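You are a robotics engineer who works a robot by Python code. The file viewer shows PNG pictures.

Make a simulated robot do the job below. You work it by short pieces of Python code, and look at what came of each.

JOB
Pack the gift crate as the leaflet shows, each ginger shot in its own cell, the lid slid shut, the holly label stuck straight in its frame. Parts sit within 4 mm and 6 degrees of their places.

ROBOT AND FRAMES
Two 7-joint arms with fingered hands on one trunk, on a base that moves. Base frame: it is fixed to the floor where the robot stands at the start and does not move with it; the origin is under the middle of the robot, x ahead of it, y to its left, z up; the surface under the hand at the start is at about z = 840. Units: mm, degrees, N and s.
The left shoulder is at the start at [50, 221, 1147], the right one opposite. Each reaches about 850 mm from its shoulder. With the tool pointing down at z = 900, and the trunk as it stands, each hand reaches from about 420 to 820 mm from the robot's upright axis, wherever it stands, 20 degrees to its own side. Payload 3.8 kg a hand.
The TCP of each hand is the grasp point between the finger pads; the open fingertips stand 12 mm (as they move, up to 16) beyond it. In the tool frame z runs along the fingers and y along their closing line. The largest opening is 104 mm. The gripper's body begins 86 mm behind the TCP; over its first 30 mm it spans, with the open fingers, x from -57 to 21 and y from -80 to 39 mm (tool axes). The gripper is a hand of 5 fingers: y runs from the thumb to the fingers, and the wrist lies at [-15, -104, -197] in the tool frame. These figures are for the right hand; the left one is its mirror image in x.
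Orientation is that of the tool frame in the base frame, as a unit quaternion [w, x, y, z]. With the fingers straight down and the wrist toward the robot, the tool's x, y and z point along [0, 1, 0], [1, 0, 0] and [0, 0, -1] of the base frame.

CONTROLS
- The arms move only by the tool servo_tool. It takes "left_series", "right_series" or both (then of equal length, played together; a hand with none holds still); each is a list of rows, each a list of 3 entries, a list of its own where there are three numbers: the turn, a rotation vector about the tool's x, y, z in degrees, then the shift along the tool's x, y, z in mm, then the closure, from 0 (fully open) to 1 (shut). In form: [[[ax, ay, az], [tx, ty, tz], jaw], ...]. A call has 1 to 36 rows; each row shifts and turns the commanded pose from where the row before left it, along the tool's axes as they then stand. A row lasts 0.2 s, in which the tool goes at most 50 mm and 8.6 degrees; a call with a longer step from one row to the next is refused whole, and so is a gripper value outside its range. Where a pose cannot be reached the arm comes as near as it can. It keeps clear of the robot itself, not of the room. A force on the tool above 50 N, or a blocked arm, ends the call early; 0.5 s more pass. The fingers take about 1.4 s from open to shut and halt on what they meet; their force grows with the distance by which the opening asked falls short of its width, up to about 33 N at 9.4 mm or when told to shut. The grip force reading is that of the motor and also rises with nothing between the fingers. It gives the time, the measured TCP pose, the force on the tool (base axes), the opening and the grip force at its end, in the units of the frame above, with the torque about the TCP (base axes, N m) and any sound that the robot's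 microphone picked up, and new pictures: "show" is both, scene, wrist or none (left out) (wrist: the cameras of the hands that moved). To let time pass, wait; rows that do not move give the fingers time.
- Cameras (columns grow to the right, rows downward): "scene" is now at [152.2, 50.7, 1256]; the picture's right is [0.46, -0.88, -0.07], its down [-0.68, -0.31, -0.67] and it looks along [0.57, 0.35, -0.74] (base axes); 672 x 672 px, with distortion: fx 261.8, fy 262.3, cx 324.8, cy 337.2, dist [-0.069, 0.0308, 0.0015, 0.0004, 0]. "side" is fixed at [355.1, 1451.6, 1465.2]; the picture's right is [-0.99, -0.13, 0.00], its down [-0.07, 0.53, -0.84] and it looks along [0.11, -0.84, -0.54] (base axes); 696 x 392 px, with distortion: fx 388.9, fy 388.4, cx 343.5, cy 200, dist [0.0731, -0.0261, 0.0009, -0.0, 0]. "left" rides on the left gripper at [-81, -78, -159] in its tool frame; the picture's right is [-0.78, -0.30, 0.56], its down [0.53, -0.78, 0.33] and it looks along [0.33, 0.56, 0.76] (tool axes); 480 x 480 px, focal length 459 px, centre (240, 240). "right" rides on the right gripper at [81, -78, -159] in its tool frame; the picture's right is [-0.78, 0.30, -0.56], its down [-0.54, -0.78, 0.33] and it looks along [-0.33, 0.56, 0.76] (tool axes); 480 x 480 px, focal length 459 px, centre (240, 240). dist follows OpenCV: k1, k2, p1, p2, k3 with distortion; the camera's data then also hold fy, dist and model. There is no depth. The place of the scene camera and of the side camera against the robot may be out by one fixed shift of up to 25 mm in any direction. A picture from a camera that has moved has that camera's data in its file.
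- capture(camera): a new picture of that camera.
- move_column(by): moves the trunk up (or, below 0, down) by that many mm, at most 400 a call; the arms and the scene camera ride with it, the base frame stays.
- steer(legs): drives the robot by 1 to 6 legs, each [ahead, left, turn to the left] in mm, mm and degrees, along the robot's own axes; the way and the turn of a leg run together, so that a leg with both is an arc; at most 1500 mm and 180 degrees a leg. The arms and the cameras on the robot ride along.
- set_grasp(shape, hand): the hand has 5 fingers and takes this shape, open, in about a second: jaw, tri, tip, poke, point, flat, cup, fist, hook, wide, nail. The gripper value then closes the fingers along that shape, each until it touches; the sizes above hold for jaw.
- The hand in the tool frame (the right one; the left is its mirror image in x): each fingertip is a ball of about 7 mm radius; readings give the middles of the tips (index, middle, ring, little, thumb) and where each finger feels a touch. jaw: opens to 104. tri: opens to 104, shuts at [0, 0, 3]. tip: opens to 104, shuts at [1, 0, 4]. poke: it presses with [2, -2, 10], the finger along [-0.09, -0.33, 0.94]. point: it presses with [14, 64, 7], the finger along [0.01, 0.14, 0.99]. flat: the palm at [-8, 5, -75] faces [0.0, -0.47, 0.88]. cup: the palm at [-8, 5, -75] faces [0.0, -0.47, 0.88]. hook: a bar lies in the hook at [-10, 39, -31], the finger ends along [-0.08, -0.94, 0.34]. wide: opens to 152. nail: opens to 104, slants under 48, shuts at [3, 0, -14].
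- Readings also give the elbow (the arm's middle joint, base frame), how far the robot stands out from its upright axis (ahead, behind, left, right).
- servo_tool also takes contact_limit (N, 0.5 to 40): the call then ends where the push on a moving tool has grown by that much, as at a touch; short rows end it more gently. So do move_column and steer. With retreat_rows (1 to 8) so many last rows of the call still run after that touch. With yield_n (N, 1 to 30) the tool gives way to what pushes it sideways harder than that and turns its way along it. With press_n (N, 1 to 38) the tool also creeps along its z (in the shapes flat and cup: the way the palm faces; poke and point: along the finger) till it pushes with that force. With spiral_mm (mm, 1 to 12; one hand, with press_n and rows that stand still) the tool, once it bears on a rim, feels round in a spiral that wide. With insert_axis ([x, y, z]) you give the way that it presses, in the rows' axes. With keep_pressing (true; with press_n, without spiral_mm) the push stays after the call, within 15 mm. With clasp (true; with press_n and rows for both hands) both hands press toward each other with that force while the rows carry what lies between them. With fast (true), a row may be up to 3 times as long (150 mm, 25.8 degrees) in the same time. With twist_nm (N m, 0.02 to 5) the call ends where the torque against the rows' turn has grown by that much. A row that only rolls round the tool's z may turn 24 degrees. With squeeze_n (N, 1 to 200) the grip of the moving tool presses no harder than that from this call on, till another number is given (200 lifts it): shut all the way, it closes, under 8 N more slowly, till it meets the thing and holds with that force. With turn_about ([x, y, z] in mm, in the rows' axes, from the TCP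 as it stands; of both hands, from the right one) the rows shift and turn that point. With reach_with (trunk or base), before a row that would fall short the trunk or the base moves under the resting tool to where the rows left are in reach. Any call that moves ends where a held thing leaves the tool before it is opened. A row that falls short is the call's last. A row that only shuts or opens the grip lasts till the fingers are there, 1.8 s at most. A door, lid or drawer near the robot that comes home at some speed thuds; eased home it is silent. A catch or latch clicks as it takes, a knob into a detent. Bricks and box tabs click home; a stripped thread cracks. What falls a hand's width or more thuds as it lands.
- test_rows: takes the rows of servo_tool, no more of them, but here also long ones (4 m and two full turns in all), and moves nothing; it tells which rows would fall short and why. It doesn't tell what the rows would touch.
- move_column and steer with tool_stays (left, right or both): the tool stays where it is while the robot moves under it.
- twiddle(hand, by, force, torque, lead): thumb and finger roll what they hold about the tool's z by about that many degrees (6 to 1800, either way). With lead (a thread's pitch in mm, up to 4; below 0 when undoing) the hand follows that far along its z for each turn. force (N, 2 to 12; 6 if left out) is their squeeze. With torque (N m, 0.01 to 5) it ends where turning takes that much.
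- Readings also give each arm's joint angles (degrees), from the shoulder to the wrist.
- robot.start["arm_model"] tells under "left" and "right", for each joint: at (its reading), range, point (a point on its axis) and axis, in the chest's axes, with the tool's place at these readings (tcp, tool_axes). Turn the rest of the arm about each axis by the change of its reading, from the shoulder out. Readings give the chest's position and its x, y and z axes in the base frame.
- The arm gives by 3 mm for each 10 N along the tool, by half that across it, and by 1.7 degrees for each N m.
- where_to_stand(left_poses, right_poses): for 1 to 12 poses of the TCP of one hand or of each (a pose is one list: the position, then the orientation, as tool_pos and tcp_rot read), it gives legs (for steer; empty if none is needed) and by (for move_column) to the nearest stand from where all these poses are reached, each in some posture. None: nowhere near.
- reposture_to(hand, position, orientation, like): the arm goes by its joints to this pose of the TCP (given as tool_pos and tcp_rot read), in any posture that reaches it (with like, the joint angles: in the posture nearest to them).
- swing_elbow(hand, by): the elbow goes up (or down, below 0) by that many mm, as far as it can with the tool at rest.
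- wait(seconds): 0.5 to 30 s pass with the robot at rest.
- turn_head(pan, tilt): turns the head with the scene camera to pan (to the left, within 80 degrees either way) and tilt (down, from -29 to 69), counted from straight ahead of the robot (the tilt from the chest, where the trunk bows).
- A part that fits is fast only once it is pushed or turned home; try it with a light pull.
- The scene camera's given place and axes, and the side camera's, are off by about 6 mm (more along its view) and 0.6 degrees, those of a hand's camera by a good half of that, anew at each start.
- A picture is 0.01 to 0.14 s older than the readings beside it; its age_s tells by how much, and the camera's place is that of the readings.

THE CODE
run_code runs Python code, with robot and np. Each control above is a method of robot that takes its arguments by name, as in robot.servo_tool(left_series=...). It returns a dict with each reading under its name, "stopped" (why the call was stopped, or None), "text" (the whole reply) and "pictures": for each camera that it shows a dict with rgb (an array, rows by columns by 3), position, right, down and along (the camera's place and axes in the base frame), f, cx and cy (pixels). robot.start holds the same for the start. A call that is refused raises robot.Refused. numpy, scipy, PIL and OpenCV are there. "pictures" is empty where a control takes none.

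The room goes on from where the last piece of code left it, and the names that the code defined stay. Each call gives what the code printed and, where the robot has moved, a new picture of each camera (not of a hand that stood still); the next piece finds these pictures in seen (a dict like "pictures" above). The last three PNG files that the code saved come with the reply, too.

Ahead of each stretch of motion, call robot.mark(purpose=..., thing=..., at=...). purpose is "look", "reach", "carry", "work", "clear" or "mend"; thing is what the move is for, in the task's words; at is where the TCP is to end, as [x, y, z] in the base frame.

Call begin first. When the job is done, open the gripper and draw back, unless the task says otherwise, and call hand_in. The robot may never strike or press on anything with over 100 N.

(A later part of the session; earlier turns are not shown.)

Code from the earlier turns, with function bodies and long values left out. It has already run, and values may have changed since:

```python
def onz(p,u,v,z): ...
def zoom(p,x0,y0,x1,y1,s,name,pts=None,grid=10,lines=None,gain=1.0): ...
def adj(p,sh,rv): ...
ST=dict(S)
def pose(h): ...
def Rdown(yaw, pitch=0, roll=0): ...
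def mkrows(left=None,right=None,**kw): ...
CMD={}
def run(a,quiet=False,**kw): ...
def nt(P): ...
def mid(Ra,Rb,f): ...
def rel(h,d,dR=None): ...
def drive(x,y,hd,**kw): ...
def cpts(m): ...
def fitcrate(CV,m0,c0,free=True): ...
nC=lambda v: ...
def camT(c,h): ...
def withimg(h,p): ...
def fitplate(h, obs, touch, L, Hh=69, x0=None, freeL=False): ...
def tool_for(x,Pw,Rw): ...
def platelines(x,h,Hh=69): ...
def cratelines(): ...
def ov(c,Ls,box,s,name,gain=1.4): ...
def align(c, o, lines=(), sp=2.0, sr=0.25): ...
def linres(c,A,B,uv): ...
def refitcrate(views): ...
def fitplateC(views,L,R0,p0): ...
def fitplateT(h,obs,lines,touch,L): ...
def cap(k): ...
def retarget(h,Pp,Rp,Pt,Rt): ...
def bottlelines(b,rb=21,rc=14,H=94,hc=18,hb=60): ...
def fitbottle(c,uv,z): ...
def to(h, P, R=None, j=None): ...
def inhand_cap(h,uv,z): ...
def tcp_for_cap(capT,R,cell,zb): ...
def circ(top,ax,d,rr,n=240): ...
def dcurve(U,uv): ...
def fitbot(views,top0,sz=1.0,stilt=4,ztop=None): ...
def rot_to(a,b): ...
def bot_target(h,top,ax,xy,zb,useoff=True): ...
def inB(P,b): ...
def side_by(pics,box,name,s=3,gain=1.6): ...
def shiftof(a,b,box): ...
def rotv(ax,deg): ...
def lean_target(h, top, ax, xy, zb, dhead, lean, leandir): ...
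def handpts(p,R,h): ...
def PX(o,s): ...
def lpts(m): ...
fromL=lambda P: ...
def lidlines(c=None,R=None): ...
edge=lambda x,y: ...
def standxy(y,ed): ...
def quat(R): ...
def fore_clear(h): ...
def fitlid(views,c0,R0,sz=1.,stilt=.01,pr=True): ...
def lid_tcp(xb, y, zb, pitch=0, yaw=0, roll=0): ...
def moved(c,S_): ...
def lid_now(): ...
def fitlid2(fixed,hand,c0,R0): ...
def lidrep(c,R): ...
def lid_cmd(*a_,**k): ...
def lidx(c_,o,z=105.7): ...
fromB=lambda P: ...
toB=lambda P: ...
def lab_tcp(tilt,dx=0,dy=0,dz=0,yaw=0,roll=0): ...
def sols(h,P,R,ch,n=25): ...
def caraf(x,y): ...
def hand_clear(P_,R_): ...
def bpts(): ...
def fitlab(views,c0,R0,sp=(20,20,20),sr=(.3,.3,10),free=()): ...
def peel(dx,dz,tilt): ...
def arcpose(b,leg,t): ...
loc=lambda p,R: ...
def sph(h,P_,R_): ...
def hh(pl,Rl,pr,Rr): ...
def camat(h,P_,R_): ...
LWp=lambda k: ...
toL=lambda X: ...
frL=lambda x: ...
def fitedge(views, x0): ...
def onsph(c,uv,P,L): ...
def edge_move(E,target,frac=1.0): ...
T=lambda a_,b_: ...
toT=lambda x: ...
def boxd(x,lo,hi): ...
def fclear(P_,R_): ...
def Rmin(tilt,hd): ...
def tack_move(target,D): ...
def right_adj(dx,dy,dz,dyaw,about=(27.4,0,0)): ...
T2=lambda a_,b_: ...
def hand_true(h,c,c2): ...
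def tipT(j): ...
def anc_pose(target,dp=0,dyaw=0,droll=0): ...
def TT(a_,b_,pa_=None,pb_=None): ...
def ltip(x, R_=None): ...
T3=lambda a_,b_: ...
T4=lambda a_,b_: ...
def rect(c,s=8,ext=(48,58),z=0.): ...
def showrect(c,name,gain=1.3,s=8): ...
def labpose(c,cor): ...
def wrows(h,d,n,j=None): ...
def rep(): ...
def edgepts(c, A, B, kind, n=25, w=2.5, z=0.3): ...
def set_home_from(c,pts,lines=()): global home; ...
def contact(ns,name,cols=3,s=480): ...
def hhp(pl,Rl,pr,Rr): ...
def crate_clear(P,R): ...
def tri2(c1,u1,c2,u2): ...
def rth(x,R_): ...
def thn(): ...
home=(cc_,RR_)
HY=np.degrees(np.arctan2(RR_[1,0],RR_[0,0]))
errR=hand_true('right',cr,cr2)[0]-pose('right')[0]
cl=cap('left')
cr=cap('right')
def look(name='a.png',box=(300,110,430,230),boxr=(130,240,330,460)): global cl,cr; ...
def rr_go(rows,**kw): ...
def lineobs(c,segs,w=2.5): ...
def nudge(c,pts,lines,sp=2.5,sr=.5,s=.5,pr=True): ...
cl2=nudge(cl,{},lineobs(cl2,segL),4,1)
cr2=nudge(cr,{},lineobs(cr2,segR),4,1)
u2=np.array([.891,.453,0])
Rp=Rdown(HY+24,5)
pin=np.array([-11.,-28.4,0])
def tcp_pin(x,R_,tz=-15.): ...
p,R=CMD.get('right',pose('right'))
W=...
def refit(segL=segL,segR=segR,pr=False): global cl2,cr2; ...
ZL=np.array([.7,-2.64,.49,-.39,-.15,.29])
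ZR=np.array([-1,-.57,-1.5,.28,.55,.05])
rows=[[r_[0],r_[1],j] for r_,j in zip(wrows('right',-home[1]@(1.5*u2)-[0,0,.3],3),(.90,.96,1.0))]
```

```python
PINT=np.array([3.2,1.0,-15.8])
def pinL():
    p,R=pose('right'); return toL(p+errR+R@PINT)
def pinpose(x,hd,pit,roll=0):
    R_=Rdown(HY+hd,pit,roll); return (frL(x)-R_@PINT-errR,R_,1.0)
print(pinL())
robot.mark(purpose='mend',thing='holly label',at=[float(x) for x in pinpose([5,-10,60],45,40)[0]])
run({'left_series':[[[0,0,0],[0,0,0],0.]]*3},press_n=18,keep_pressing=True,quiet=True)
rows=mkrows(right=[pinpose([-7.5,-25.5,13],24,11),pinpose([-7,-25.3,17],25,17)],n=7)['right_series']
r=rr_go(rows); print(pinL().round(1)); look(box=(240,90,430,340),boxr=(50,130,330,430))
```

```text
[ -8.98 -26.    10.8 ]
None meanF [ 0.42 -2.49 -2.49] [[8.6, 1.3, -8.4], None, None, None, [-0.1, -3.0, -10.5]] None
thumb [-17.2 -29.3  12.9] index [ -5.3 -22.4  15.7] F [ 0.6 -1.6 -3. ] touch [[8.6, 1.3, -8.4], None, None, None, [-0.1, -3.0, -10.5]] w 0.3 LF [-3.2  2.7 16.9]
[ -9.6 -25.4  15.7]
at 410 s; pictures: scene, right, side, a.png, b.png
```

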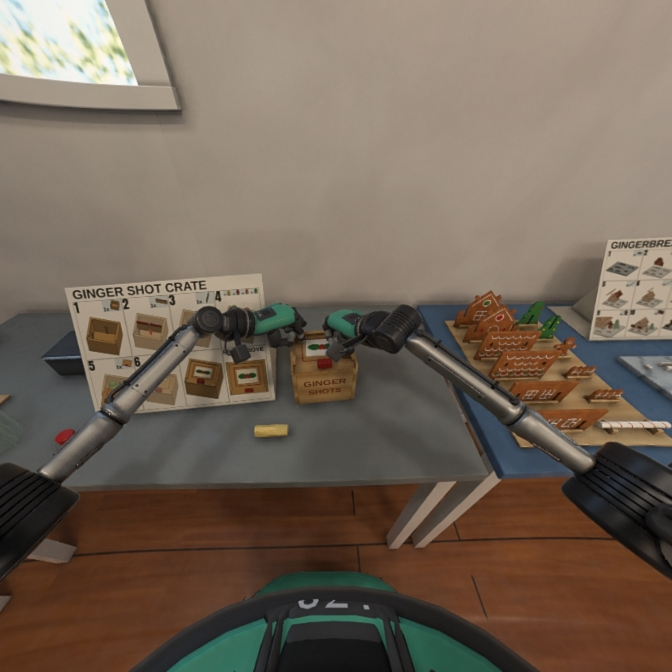

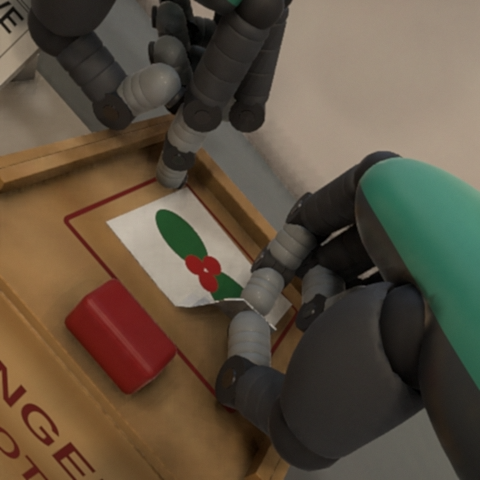

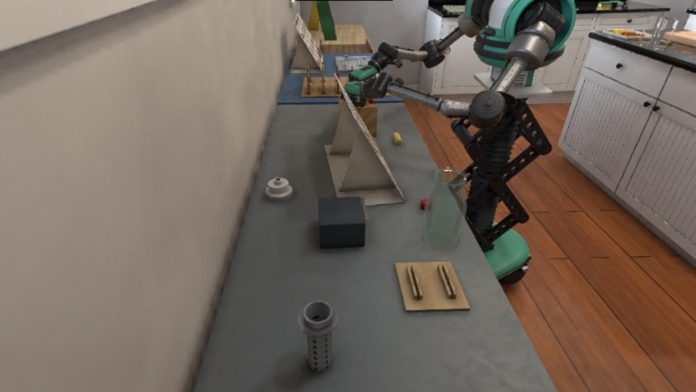

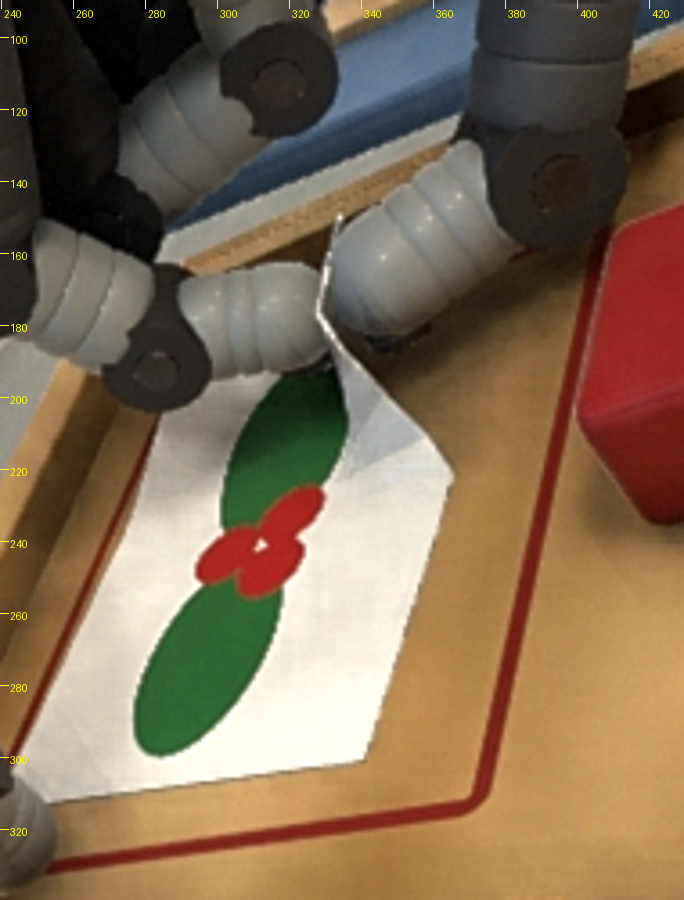

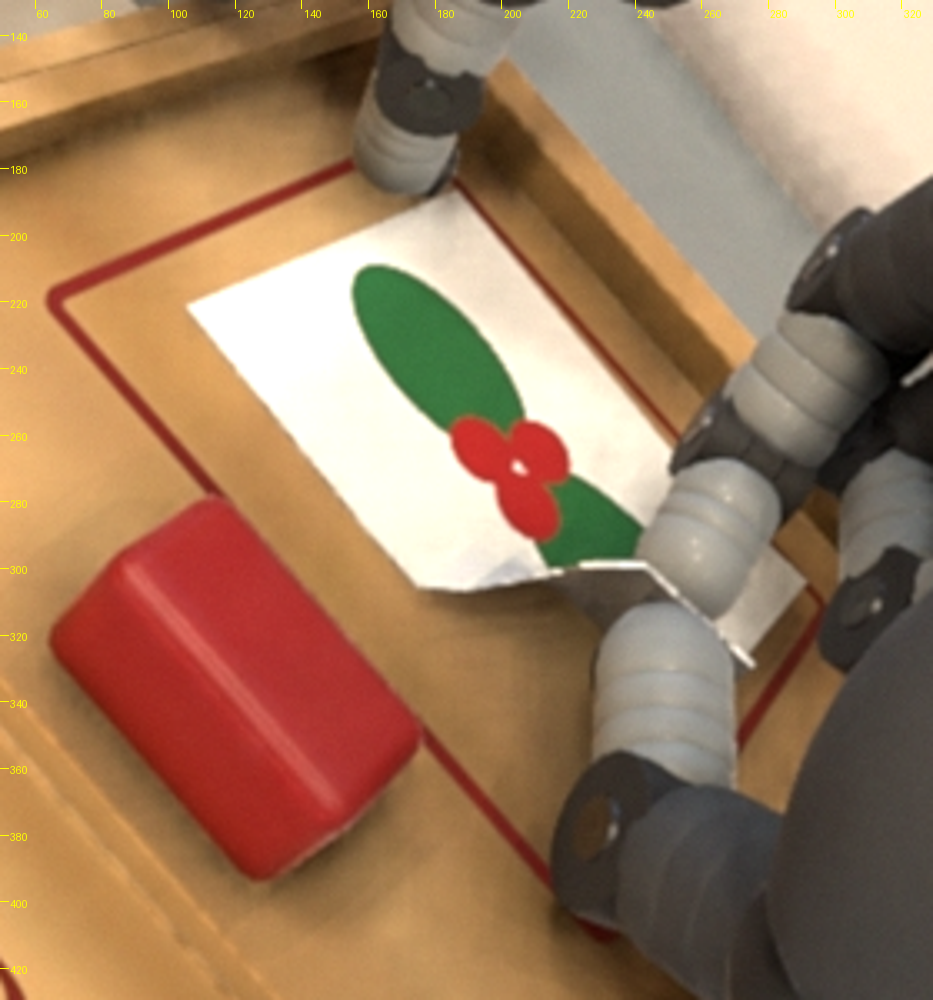

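```python
refit(segL=[('fFR','fFL',.3,.9),('fFL','fBL',.08,.7),('fBL','fBR',.2,.45)],segR=[('fFL','fFR',.05,.3),('fFL','fFR',.75,.92),('fFL','fBL',.08,.7),('fBL','fBR',.1,.45),('fFR','fBR',.35,.6)],pr=True)
for nm,a,b in (('corner',(334,149.5),(275,328.5)),('mid',(328.5,176.5),(243,299)),('ball',(347,166),(249,331)),('iball',(316,178),(258,298)),('FL',(341.3,300.3),(105.7,221)),('kinkN',(365.5,221.5),(174.5,305.5))):
    X,res_=tri2(cl2,a,cr2,b); print(nm,toL(X).round(1),res_.round(1))
```

```text
nudge [-0.2  -0.58  0.66  0.03  0.09 -0.16] res [ 0.2 -0.1 -0.1  0.  -0.1 -0.   0.   0.1 -0.3  0.1  0.1  0.1]
nudge [-0.27 -0.46 -0.93  0.06  0.25  0.03] res [ 0.1  0.2  0.1 -0.3 -0.2 -0.4 -0.3  0.9  0.1  0.  -0.  -0.2 -0.2 -0.1  0.2  0.4 -0.5 -0.5  3.9  0.1]
errL [-0.44 -0.89  0.45] errR [ 0.25 -0.7  -0.35]
corner [-13.4 -34.6  22.3] [ 0.3  0.1  0.2 -0.2]
mid [-12.6 -18.8  19.2] [ 0.  0.  0. -0.]
ball [-16.9 -29.2  14.9] [-0. -0. -0.  0.]
iball [ -4.  -23.1  18.4] [ 0.3  0.1  0.2 -0.2]
FL [-21.8  37.9   0.6] [-0.3 -0.1 -0.3  0.2]
kinkN [-23.5  -3.8   0.8] [-0.1 -0.  -0.1  0.1]
at 410 s; pictures: none, as the robot has not moved
```

```python
rows=mkrows(right=[pinpose([-7.5,-24.5,27],26,20)],n=8)['right_series']
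r=rr_go(rows,squeeze_n=28,contact_limit=6); print(pinL().round(1),ST['right_grasp_force']); look(box=(240,90,430,340),boxr=(50,130,330,430))
```

```text
stopped in row 7 (right hand): the force on the tool changed by as much as was asked; the commanded pose now lies on the row's line, as far along as the tool got meanF [0. 0. 0.] [[7.4, 0.4, -7.8], None, None, None, [2.2, -2.6, -11.9]] None
thumb [-14.4 -27.4  16.1] index [ -4.1 -22.3  20.8] F [0.7 0.6 0.3] touch [[7.4, 0.4, -7.8], None, None, None, [2.2, -2.6, -11.9]] w 0.3 LF [-1.7  1.1 17.5]
[ -7.5 -24.8  21.2] 27.9
at 412 s; pictures: scene, right, side, a.png, b.png
```

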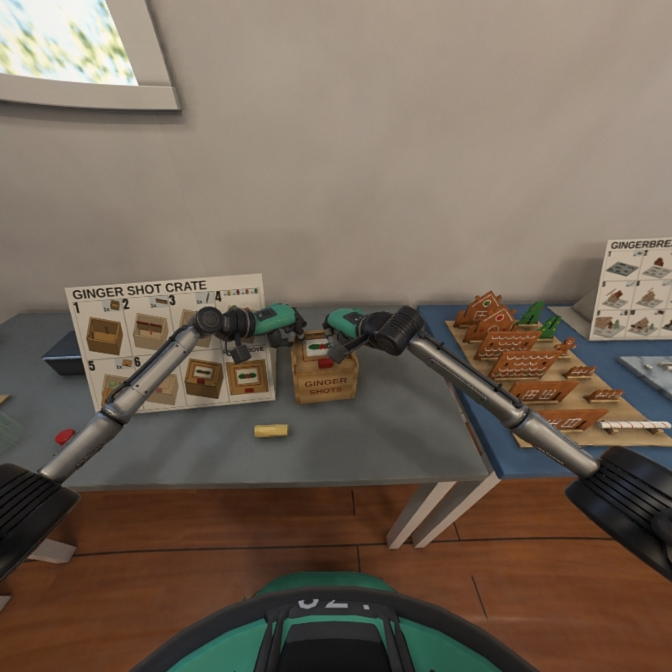

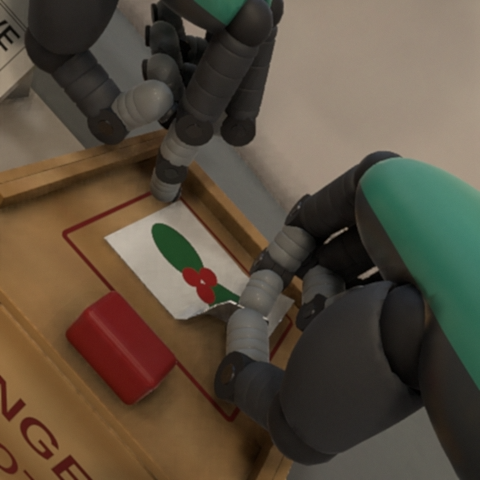

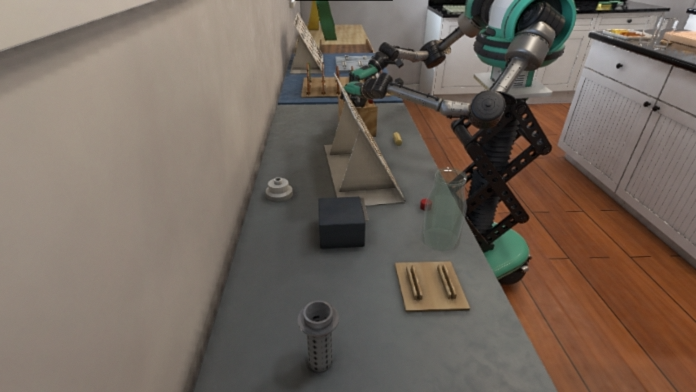

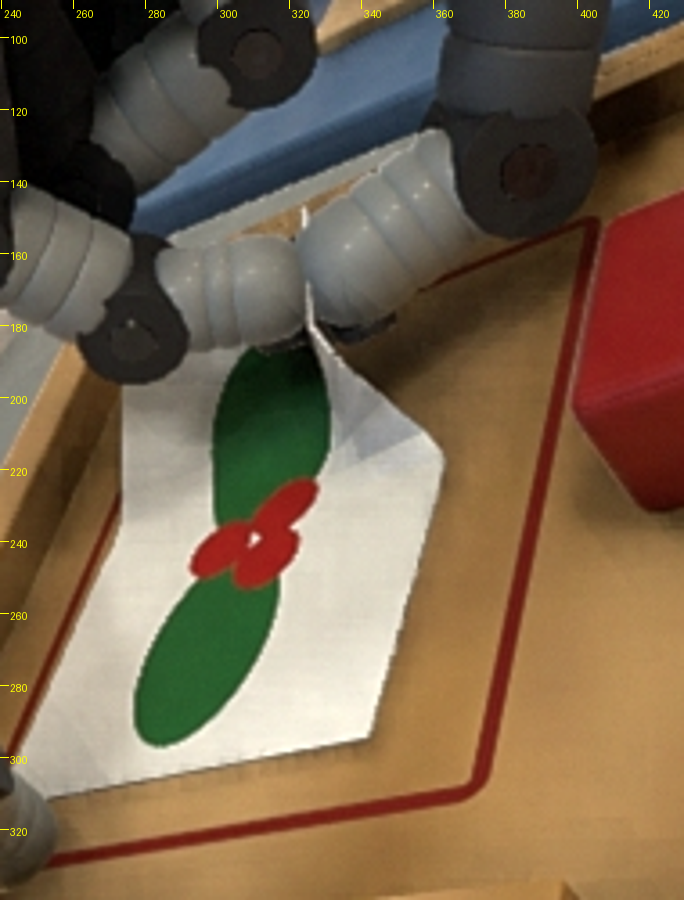

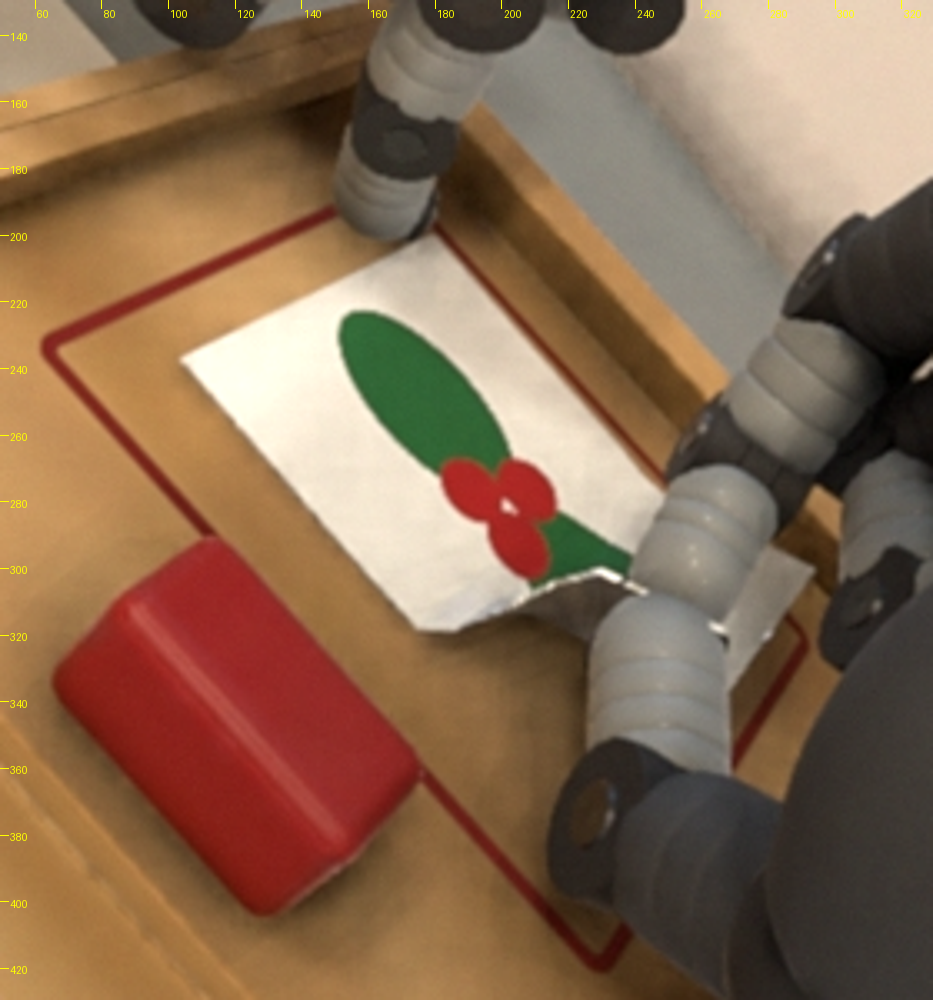

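```python
refit(segL=[('fFR','fFL',.1,.9),('fFL','fBL',.08,.7),('fBL','fBR',.15,.45)],segR=[('fFL','fFR',.05,.3),('fFL','fFR',.75,.92),('fFL','fBL',.08,.7),('fBL','fBR',.1,.45),('fFR','fBR',.45,.7)],pr=True)
for nm,a,b in (('corner',(324,147),(267,319.5)),('mid',(326,180),(230,301)),('ball',(341,162),(247,328)),('iball',(309,170.5),(257,299)),('FL',(342.5,294.3),(103.5,236.5)),('kinkN',(363,217),(175,318))):
    X,res_=tri2(cl2,a,cr2,b); print(nm,toL(X).round(1),res_.round(1))
zoom(cl,270,130,380,240,9,'a.png',gain=1.9); zoom(cr,190,260,300,370,9,'b.png',gain=1.7)
print(ST['right_fingertips'])
```

```text
nudge [0.06 0.94 0.26 0.21 0.35 0.49] res [ 0.1  0.4 -0.2 -0.2 -0.1  0.1  0.1 -0.  -0.7  0.1  0.2  0.3]
nudge [-1.02  0.95 -0.28 -0.31  0.58  0.53] res [-0.   0.   0.1 -0.1 -0.  -0.   0.1 -0.1  0.2  0.  -0.1 -0.3 -0.4  0.1  0.2  0.2  0.1  0.1 -0.4  0.3]
errL [-0.33 -0.13  0.15] errR [-0.42 -0.79  0.22]
corner [-14.2 -28.3  27.1] [ 0.7  0.3  0.5 -0.4]
mid [-13.5 -14.3  19.2] [ 0.2  0.1  0.1 -0.1]
ball [-17.4 -25.9  18.9] [-1.6 -0.7 -1.1  0.9]
iball [ -5.  -21.2  23.2] [ 0.3  0.1  0.2 -0.2]
FL [-22.6  37.    1. ] [-0.3 -0.1 -0.3  0.2]
kinkN [-22.8  -5.1   0.8] [ 0.  0.  0. -0.]
[[4.0, 4.8, -14.0], [-8.9, -1.6, -59.3], [-24.9, -4.3, -66.2], [-37.1, -5.8, -71.1], [3.8, -7.6, -13.3]]
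at 412 s; pictures: a.png, b.png
```

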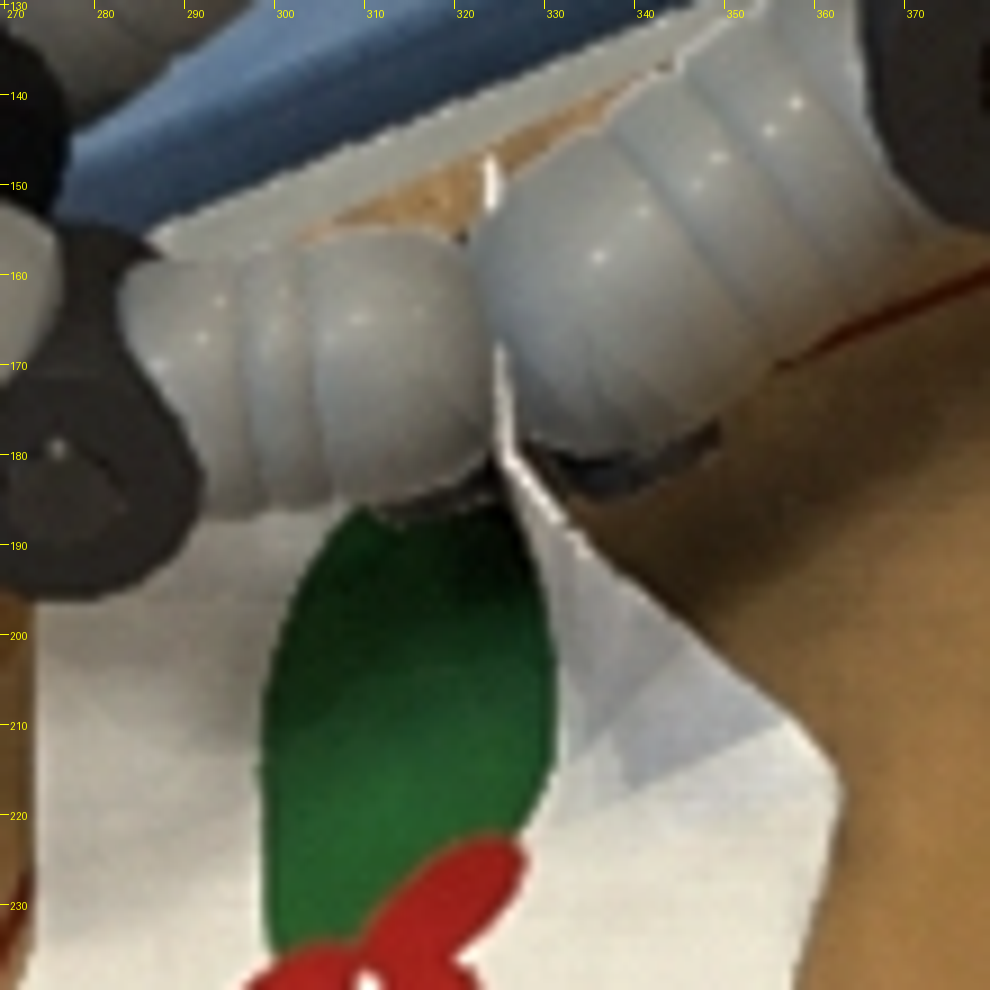

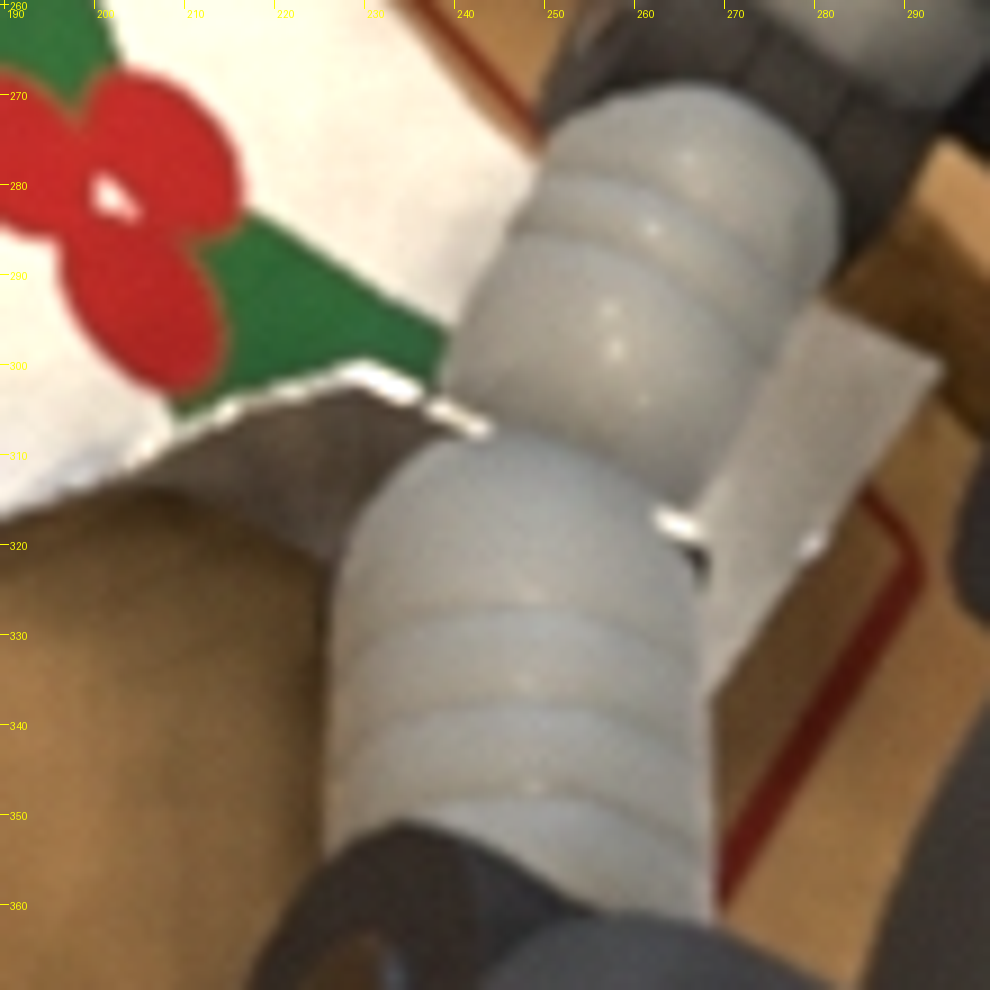

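```python
def fitE(c,A,B,z=.6,w=3.):
    Q=edgepts(c,A,B,'edge',n=14,w=w,z=z); m=Q.mean(0); d=np.linalg.svd(Q-m)[2][0]; d*=np.sign(d@(np.array(B)-A)); nn=np.array([-d[1],d[0]])
    return m.round(2),np.degrees(np.arctan2(d[1],d[0])).round(2),np.abs((Q-m)@nn).max().round(2)
for nm,c in (('L',cl2),('R',cr2)):
    print(nm,'near',fitE(c,(-22.6,0),(-22.2,33)),'left',fitE(c,(-18,37.3),(20,36)),'far',fitE(c,(33.3,3),(34,22)))
X,res_=tri2(cl2,(310,239.3),cr2,(202,281.7)); print('berry',toL(X).round(1),res_.round(1))
print('BL',toL(onz(cr2,179.7,200.3,home[0][2]+.6)).round(1))
showrect(cl2,'a.png',gain=1.7); showrect(cr2,'b.png',gain=1.4)
```

```text
L near (array([-22.55,  16.5 ]), np.float64(88.83), np.float64(0.18)) left (array([ 0.99, 36.32]), np.float64(-1.02), np.float64(0.11)) far (array([33.78, 12.5 ]), np.float64(88.04), np.float64(0.3))
R near (array([-22.62,  16.5 ]), np.float64(88.95), np.float64(0.12)) left (array([ 1.  , 36.59]), np.float64(-1.13), np.float64(0.07)) far (array([33.6, 12.5]), np.float64(89.16), np.float64(0.09))
berry [ 4.5 -1.5  0.5] [ 0.2  0.1  0.2 -0.1]
BL [33.3 35.7  0.6]
at 412 s; pictures: a.png, b.png
```

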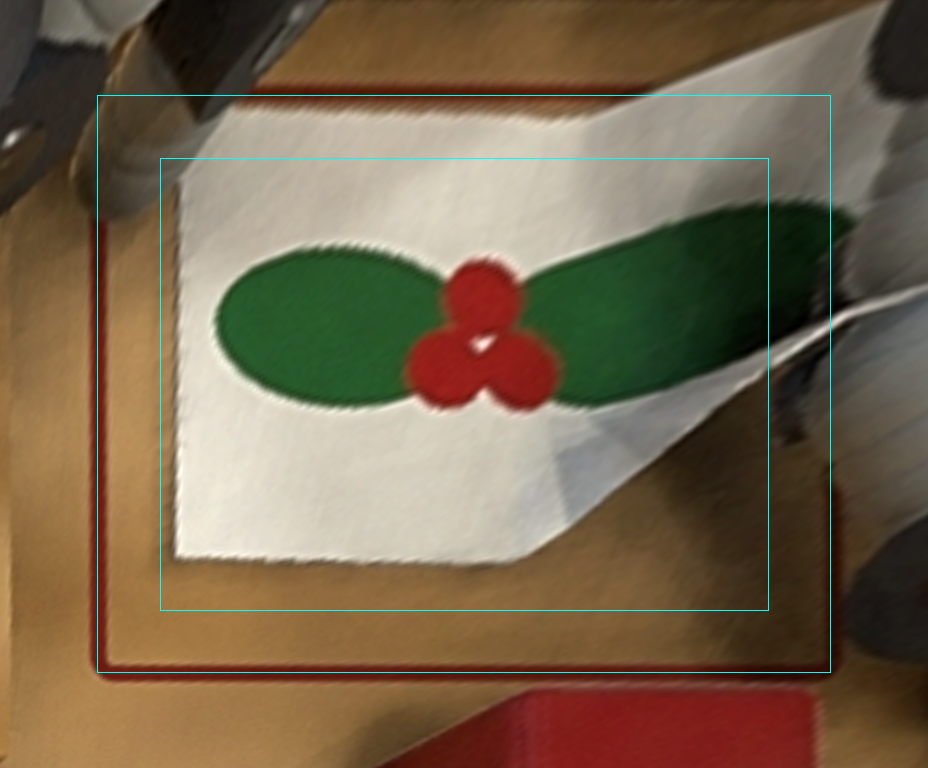

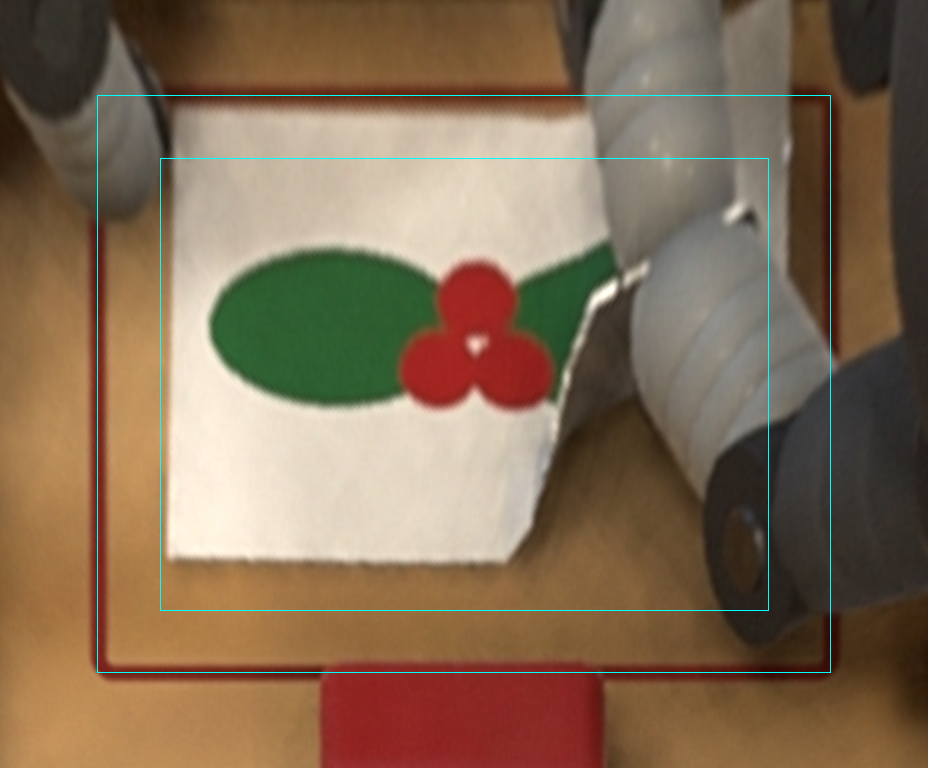

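```python
robot.mark(purpose='mend',thing='holly label',at=[float(x) for x in pose('right')[0]+home[1]@[-5,1.5,1]])
r=rr_go(wrows('right',home[1]@[-.3,.4,1.0],1)+wrows('right',home[1]@[-3.2,.9,0],4),contact_limit=4); print(pinL().round(1))
look(box=(240,90,430,340),boxr=(50,130,330,430))
SL=[('fFR','fFL',.1,.9),('fFL','fBL',.08,.7),('fBL','fBR',.15,.45)]; SR=[('fFL','fFR',.05,.3),('fFL','fFR',.75,.92),('fFL','fBL',.08,.7),('fBL','fBR',.1,.45),('fFR','fBR',.45,.7)]
refit(SL,SR,pr=False)
showrect(cl2,'a.png',gain=1.7); showrect(cr2,'b.png',gain=1.4)
```

```text
stopped in row 6 (right hand): the force on the tool changed by as much as was asked; the commanded pose now lies on the row's line, as far along as the tool got meanF [0. 0. 0.] [[5.7, 0.0, -8.0], None, None, None, [3.3, -2.3, -11.3]] None
thumb [-13.7 -26.6  17.3] index [ -4.8 -22.5  21. ] F [0.8 0.3 0.8] touch [[5.7, 0.0, -8.0], None, None, None, [3.3, -2.3, -11.3]] w 0.3 LF [-0.4  1.7 17.2]
[ -8.2 -25.   21.4]
errL [-0.74  0.21  0.61] errR [-1.04 -0.4  -0.46]
at 413 s; pictures: scene, side, a.png, b.png
```

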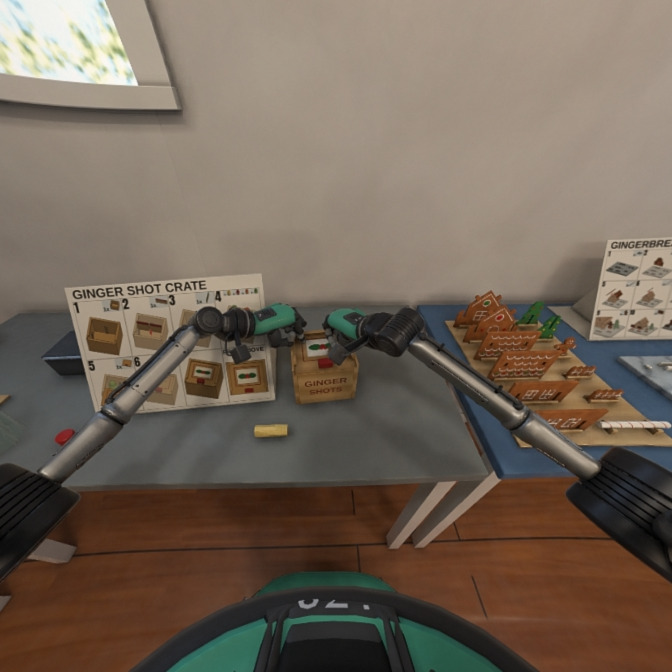

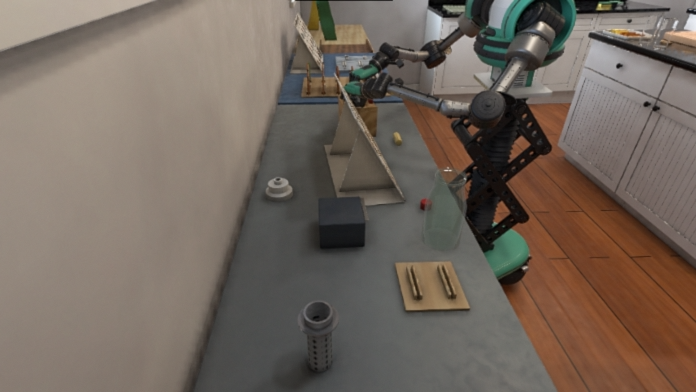

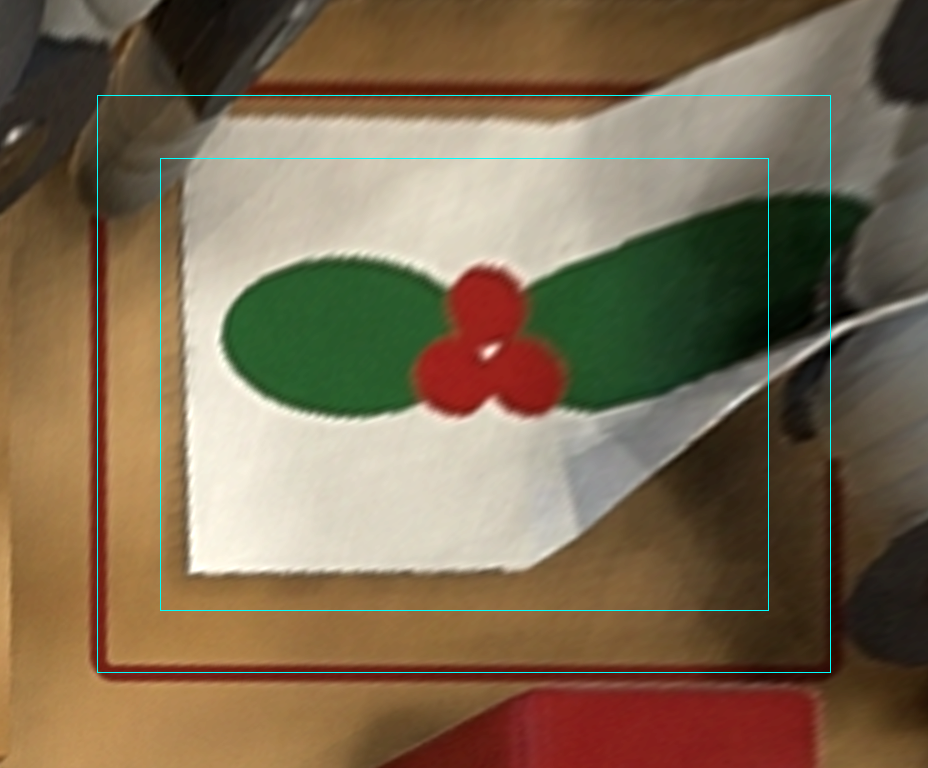

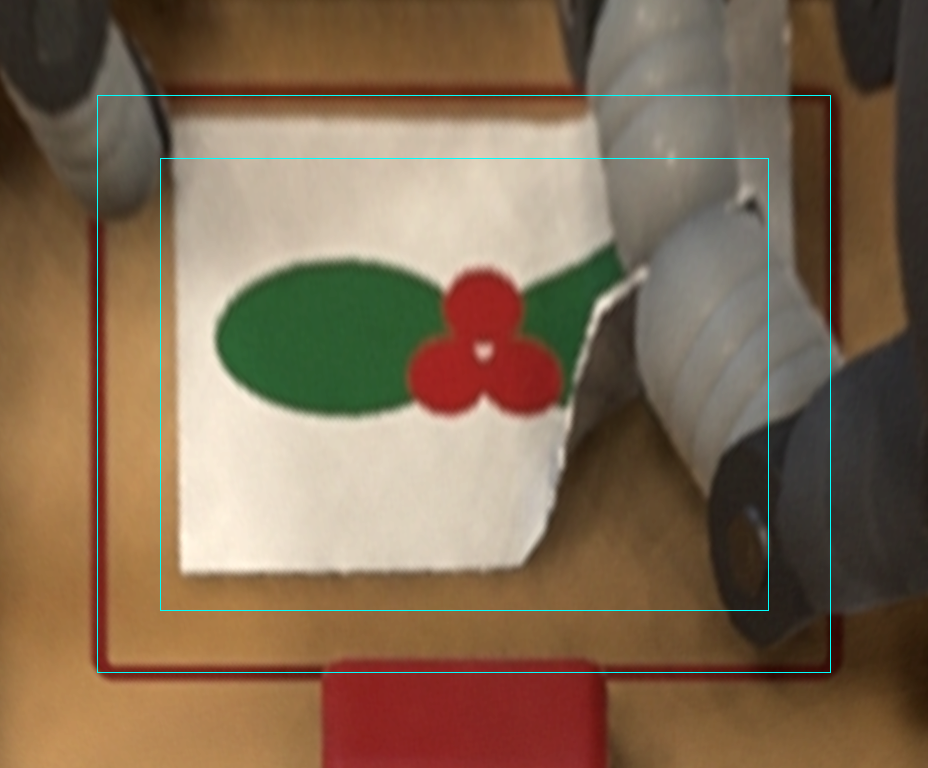

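```python
r=rr_go(wrows('right',home[1]@[-.5,1.2,3.2],4),contact_limit=5); print(pinL().round(1))
look(box=(240,90,430,340),boxr=(50,130,330,430))
refit(SL,SR,pr=False)
showrect(cl2,'c.png',gain=1.7)
```

```text
None meanF [0.01 0.28 0.25] [[0.6, -1.5, -11.2], None, None, None, [1.0, -1.0, -11.0]] None
thumb [-15.2 -26.6  21.7] index [ -5.9 -20.6  24.9] F [0.6 0.2 0.5] touch [[0.6, -1.5, -11.2], None, None, None, [1.0, -1.0, -11.0]] w 0.3 LF [-0.2  1.2 16.6]
[ -9.1 -23.1  24.9]
errL [-0.04 -0.32 -0.18] errR [-2.83 -1.11  1.73]
at 415 s; pictures: scene, right, side, a.png, b.png, c.png
```

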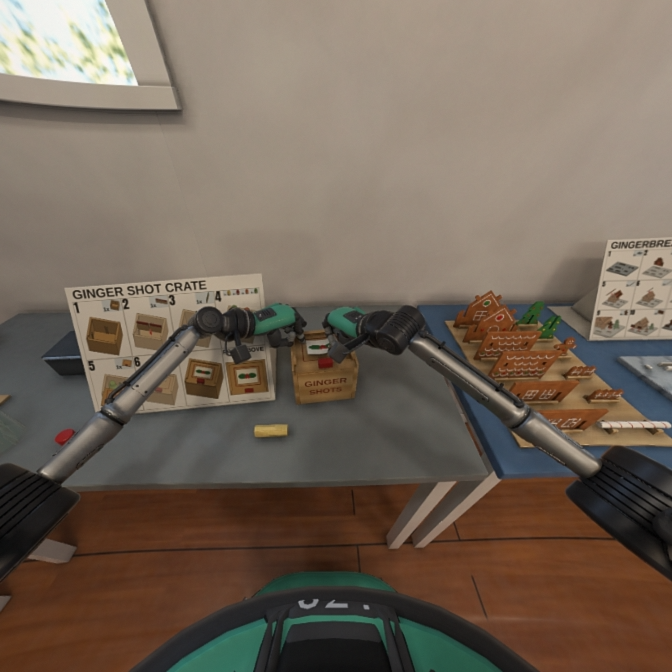

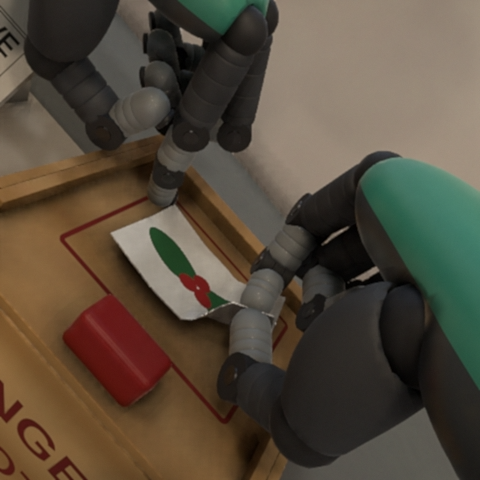

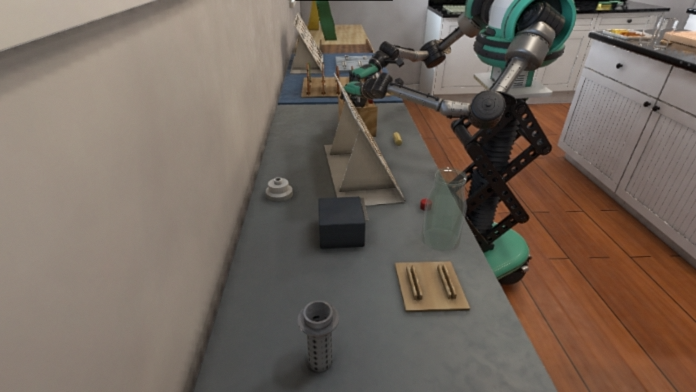

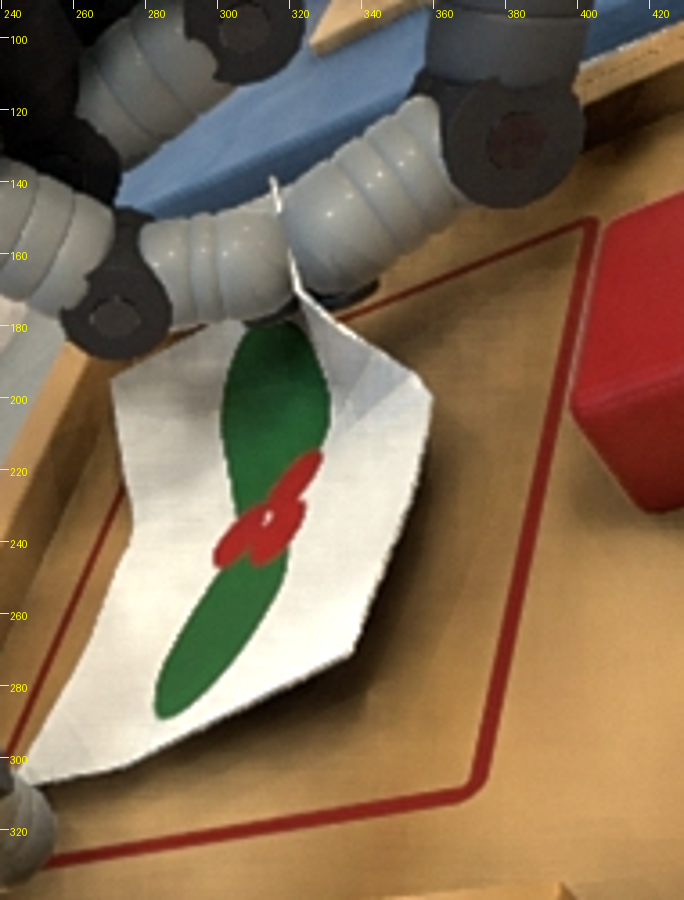

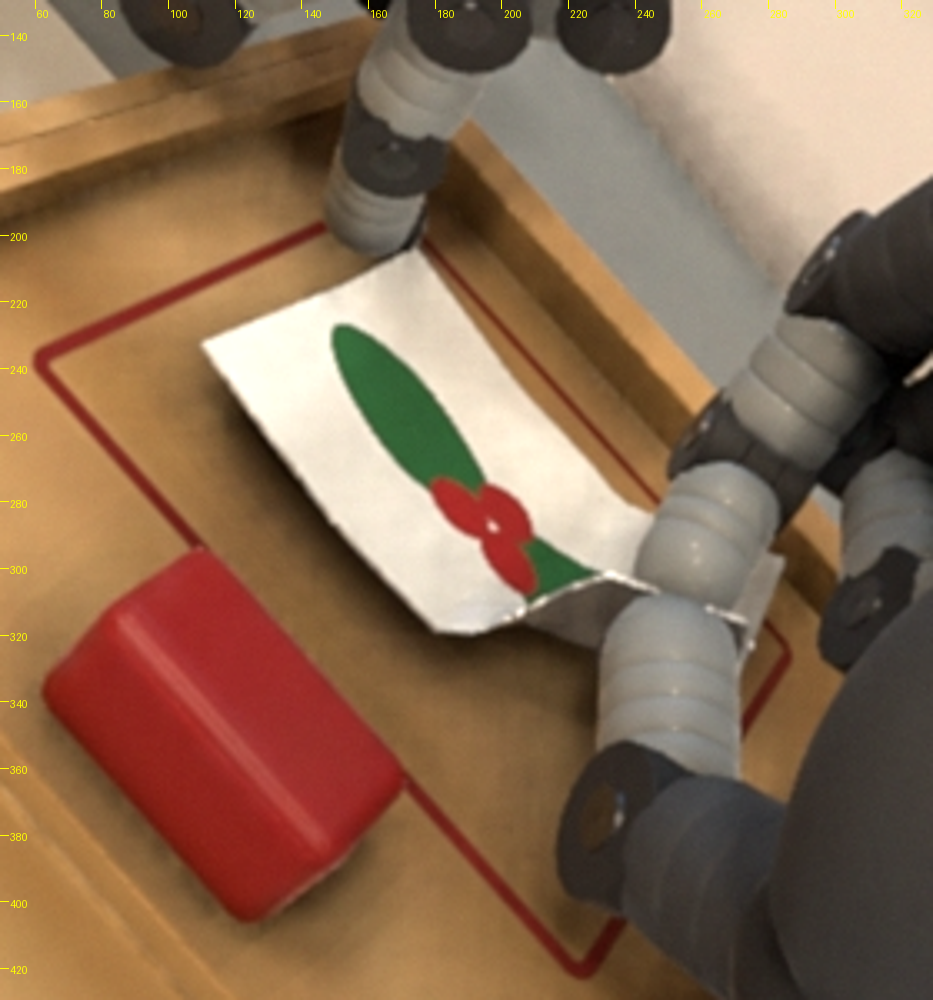

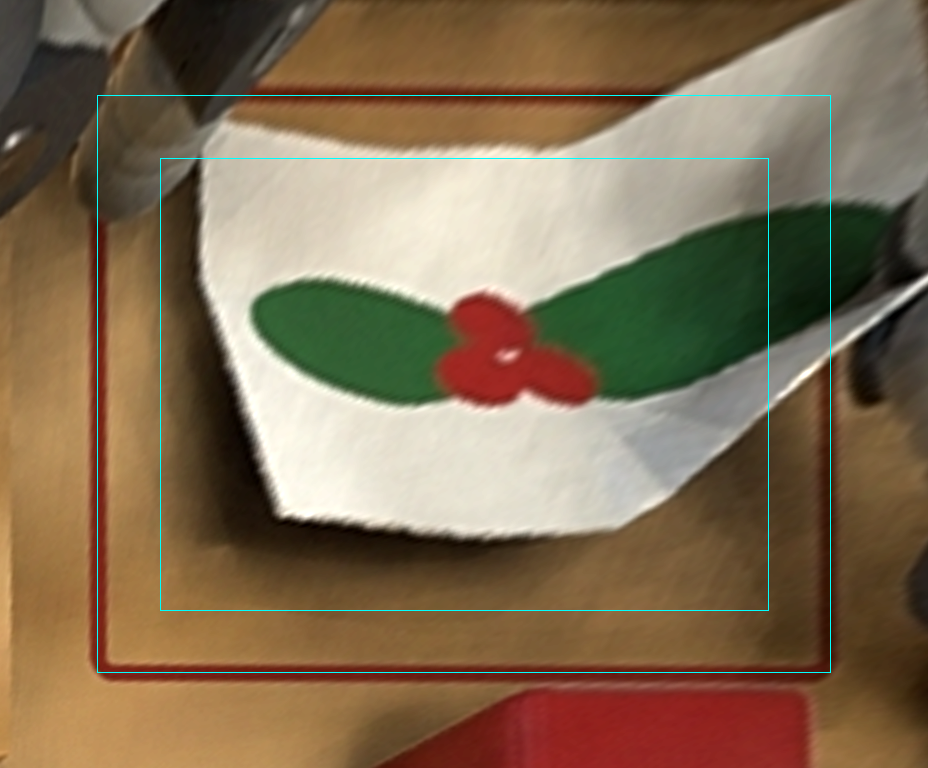

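```python
SR=[('fFL','fFR',.05,.3),('fFL','fFR',.72,.92),('fFL','fBL',.08,.7),('fBL','fBR',.1,.55),('fFR','fBR',.06,.15),('fFR','fBR',.68,.92)]
ZR=np.array([-1.02,.95,-.28,-.31,.58,.53]); ZL=np.array([.06,.94,.26,.21,.35,.49])
refit(SL,SR,pr=True)
V={}
for nm,a,b in (('FL',(337.5,271),(110,232.3)),('kN',(359.7,200),(180,318)),('kL',(275,302),(156,213)),('kF1',(265,266),(205,246)),('kF2',(276.3,238),(233.5,278)),('BR',(270.5,195),(284.5,297)),('berry',(313.7,233),(197,287)),('FR',(315,138.5),(274,316.5)),('mid',(322,171),(233,301))):
    X,res_=tri2(cl2,a,cr2,b); V[nm]=toL(X); print(nm,toL(X).round(1),res_.round(1))
for z in (0.6,2,4,6): print(z,toL(onz(cr2,173.5,203.5,home[0][2]+z)).round(1),toL(onz(cl2,246.5,303,home[0][2]+z)).round(1))
zoom(cl,225,210,345,330,8,'a.png',gain=1.9); zoom(cr,100,180,260,330,6,'b.png',gain=1.4)
cs=cap('scene'); zoom(cs,280,300,380,410,9,'c.png',gain=1.3)
```

```text
nudge [0.51 0.22 0.07 0.06 0.35 0.58] res [ 0.1  0.1 -0.1 -0.   0.1 -0.  -0.   0.   0.2 -0.2 -0.1  0.1]
nudge [-1.75  2.82 -1.01 -0.46  0.67  0.41] res [-0.1  0.  -0.1 -0.1  0.   0.1  0.  -0.   0.   0.  -0.  -0.   0.2 -0.1 -0.1 -0.   0.1 -0.2 -0.2  2.8 -2.6 -0.4  0.3  0.3]
errL [ 0.07 -0.39 -0.31] errR [-1.    0.48 -0.49]
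FL [-26.7  35.1  11.3] [-0.6 -0.2 -0.6  0.4]
kN [-25.9  -6.3   8.6] [ 0.1  0.   0.  -0. ]
kL [10.3 35.5  3.6] [-2.6 -1.1 -2.3  1.9]
kF1 [26.2 10.4  2.1] [ 0.2  0.1  0.2 -0.1]
kF2 [ 28.1 -10.3   0.7] [ 0.3  0.1  0.2 -0.2]
BR [ 32.1 -33.2  12.5] [-0.3 -0.1 -0.2  0.2]
berry [ 0.5 -1.8  2.9] [ 0.2  0.1  0.2 -0.1]
FR [-12.5 -29.3  32. ] [ 0.2  0.1  0.2 -0.1]
mid [-14.3 -15.   23.6] [-0.3 -0.1 -0.2  0.2]
0.6 [32.2 36.8  0.6] [30.8 30.4  0.6]
2 [30.2 36.4  2. ] [28.8 31.8  2. ]
4 [27.3 35.8  4. ] [26.1 33.8  4. ]
6 [24.5 35.2  6. ] [23.4 35.9  6. ]
at 415 s; pictures: a.png, b.png, c.png
```

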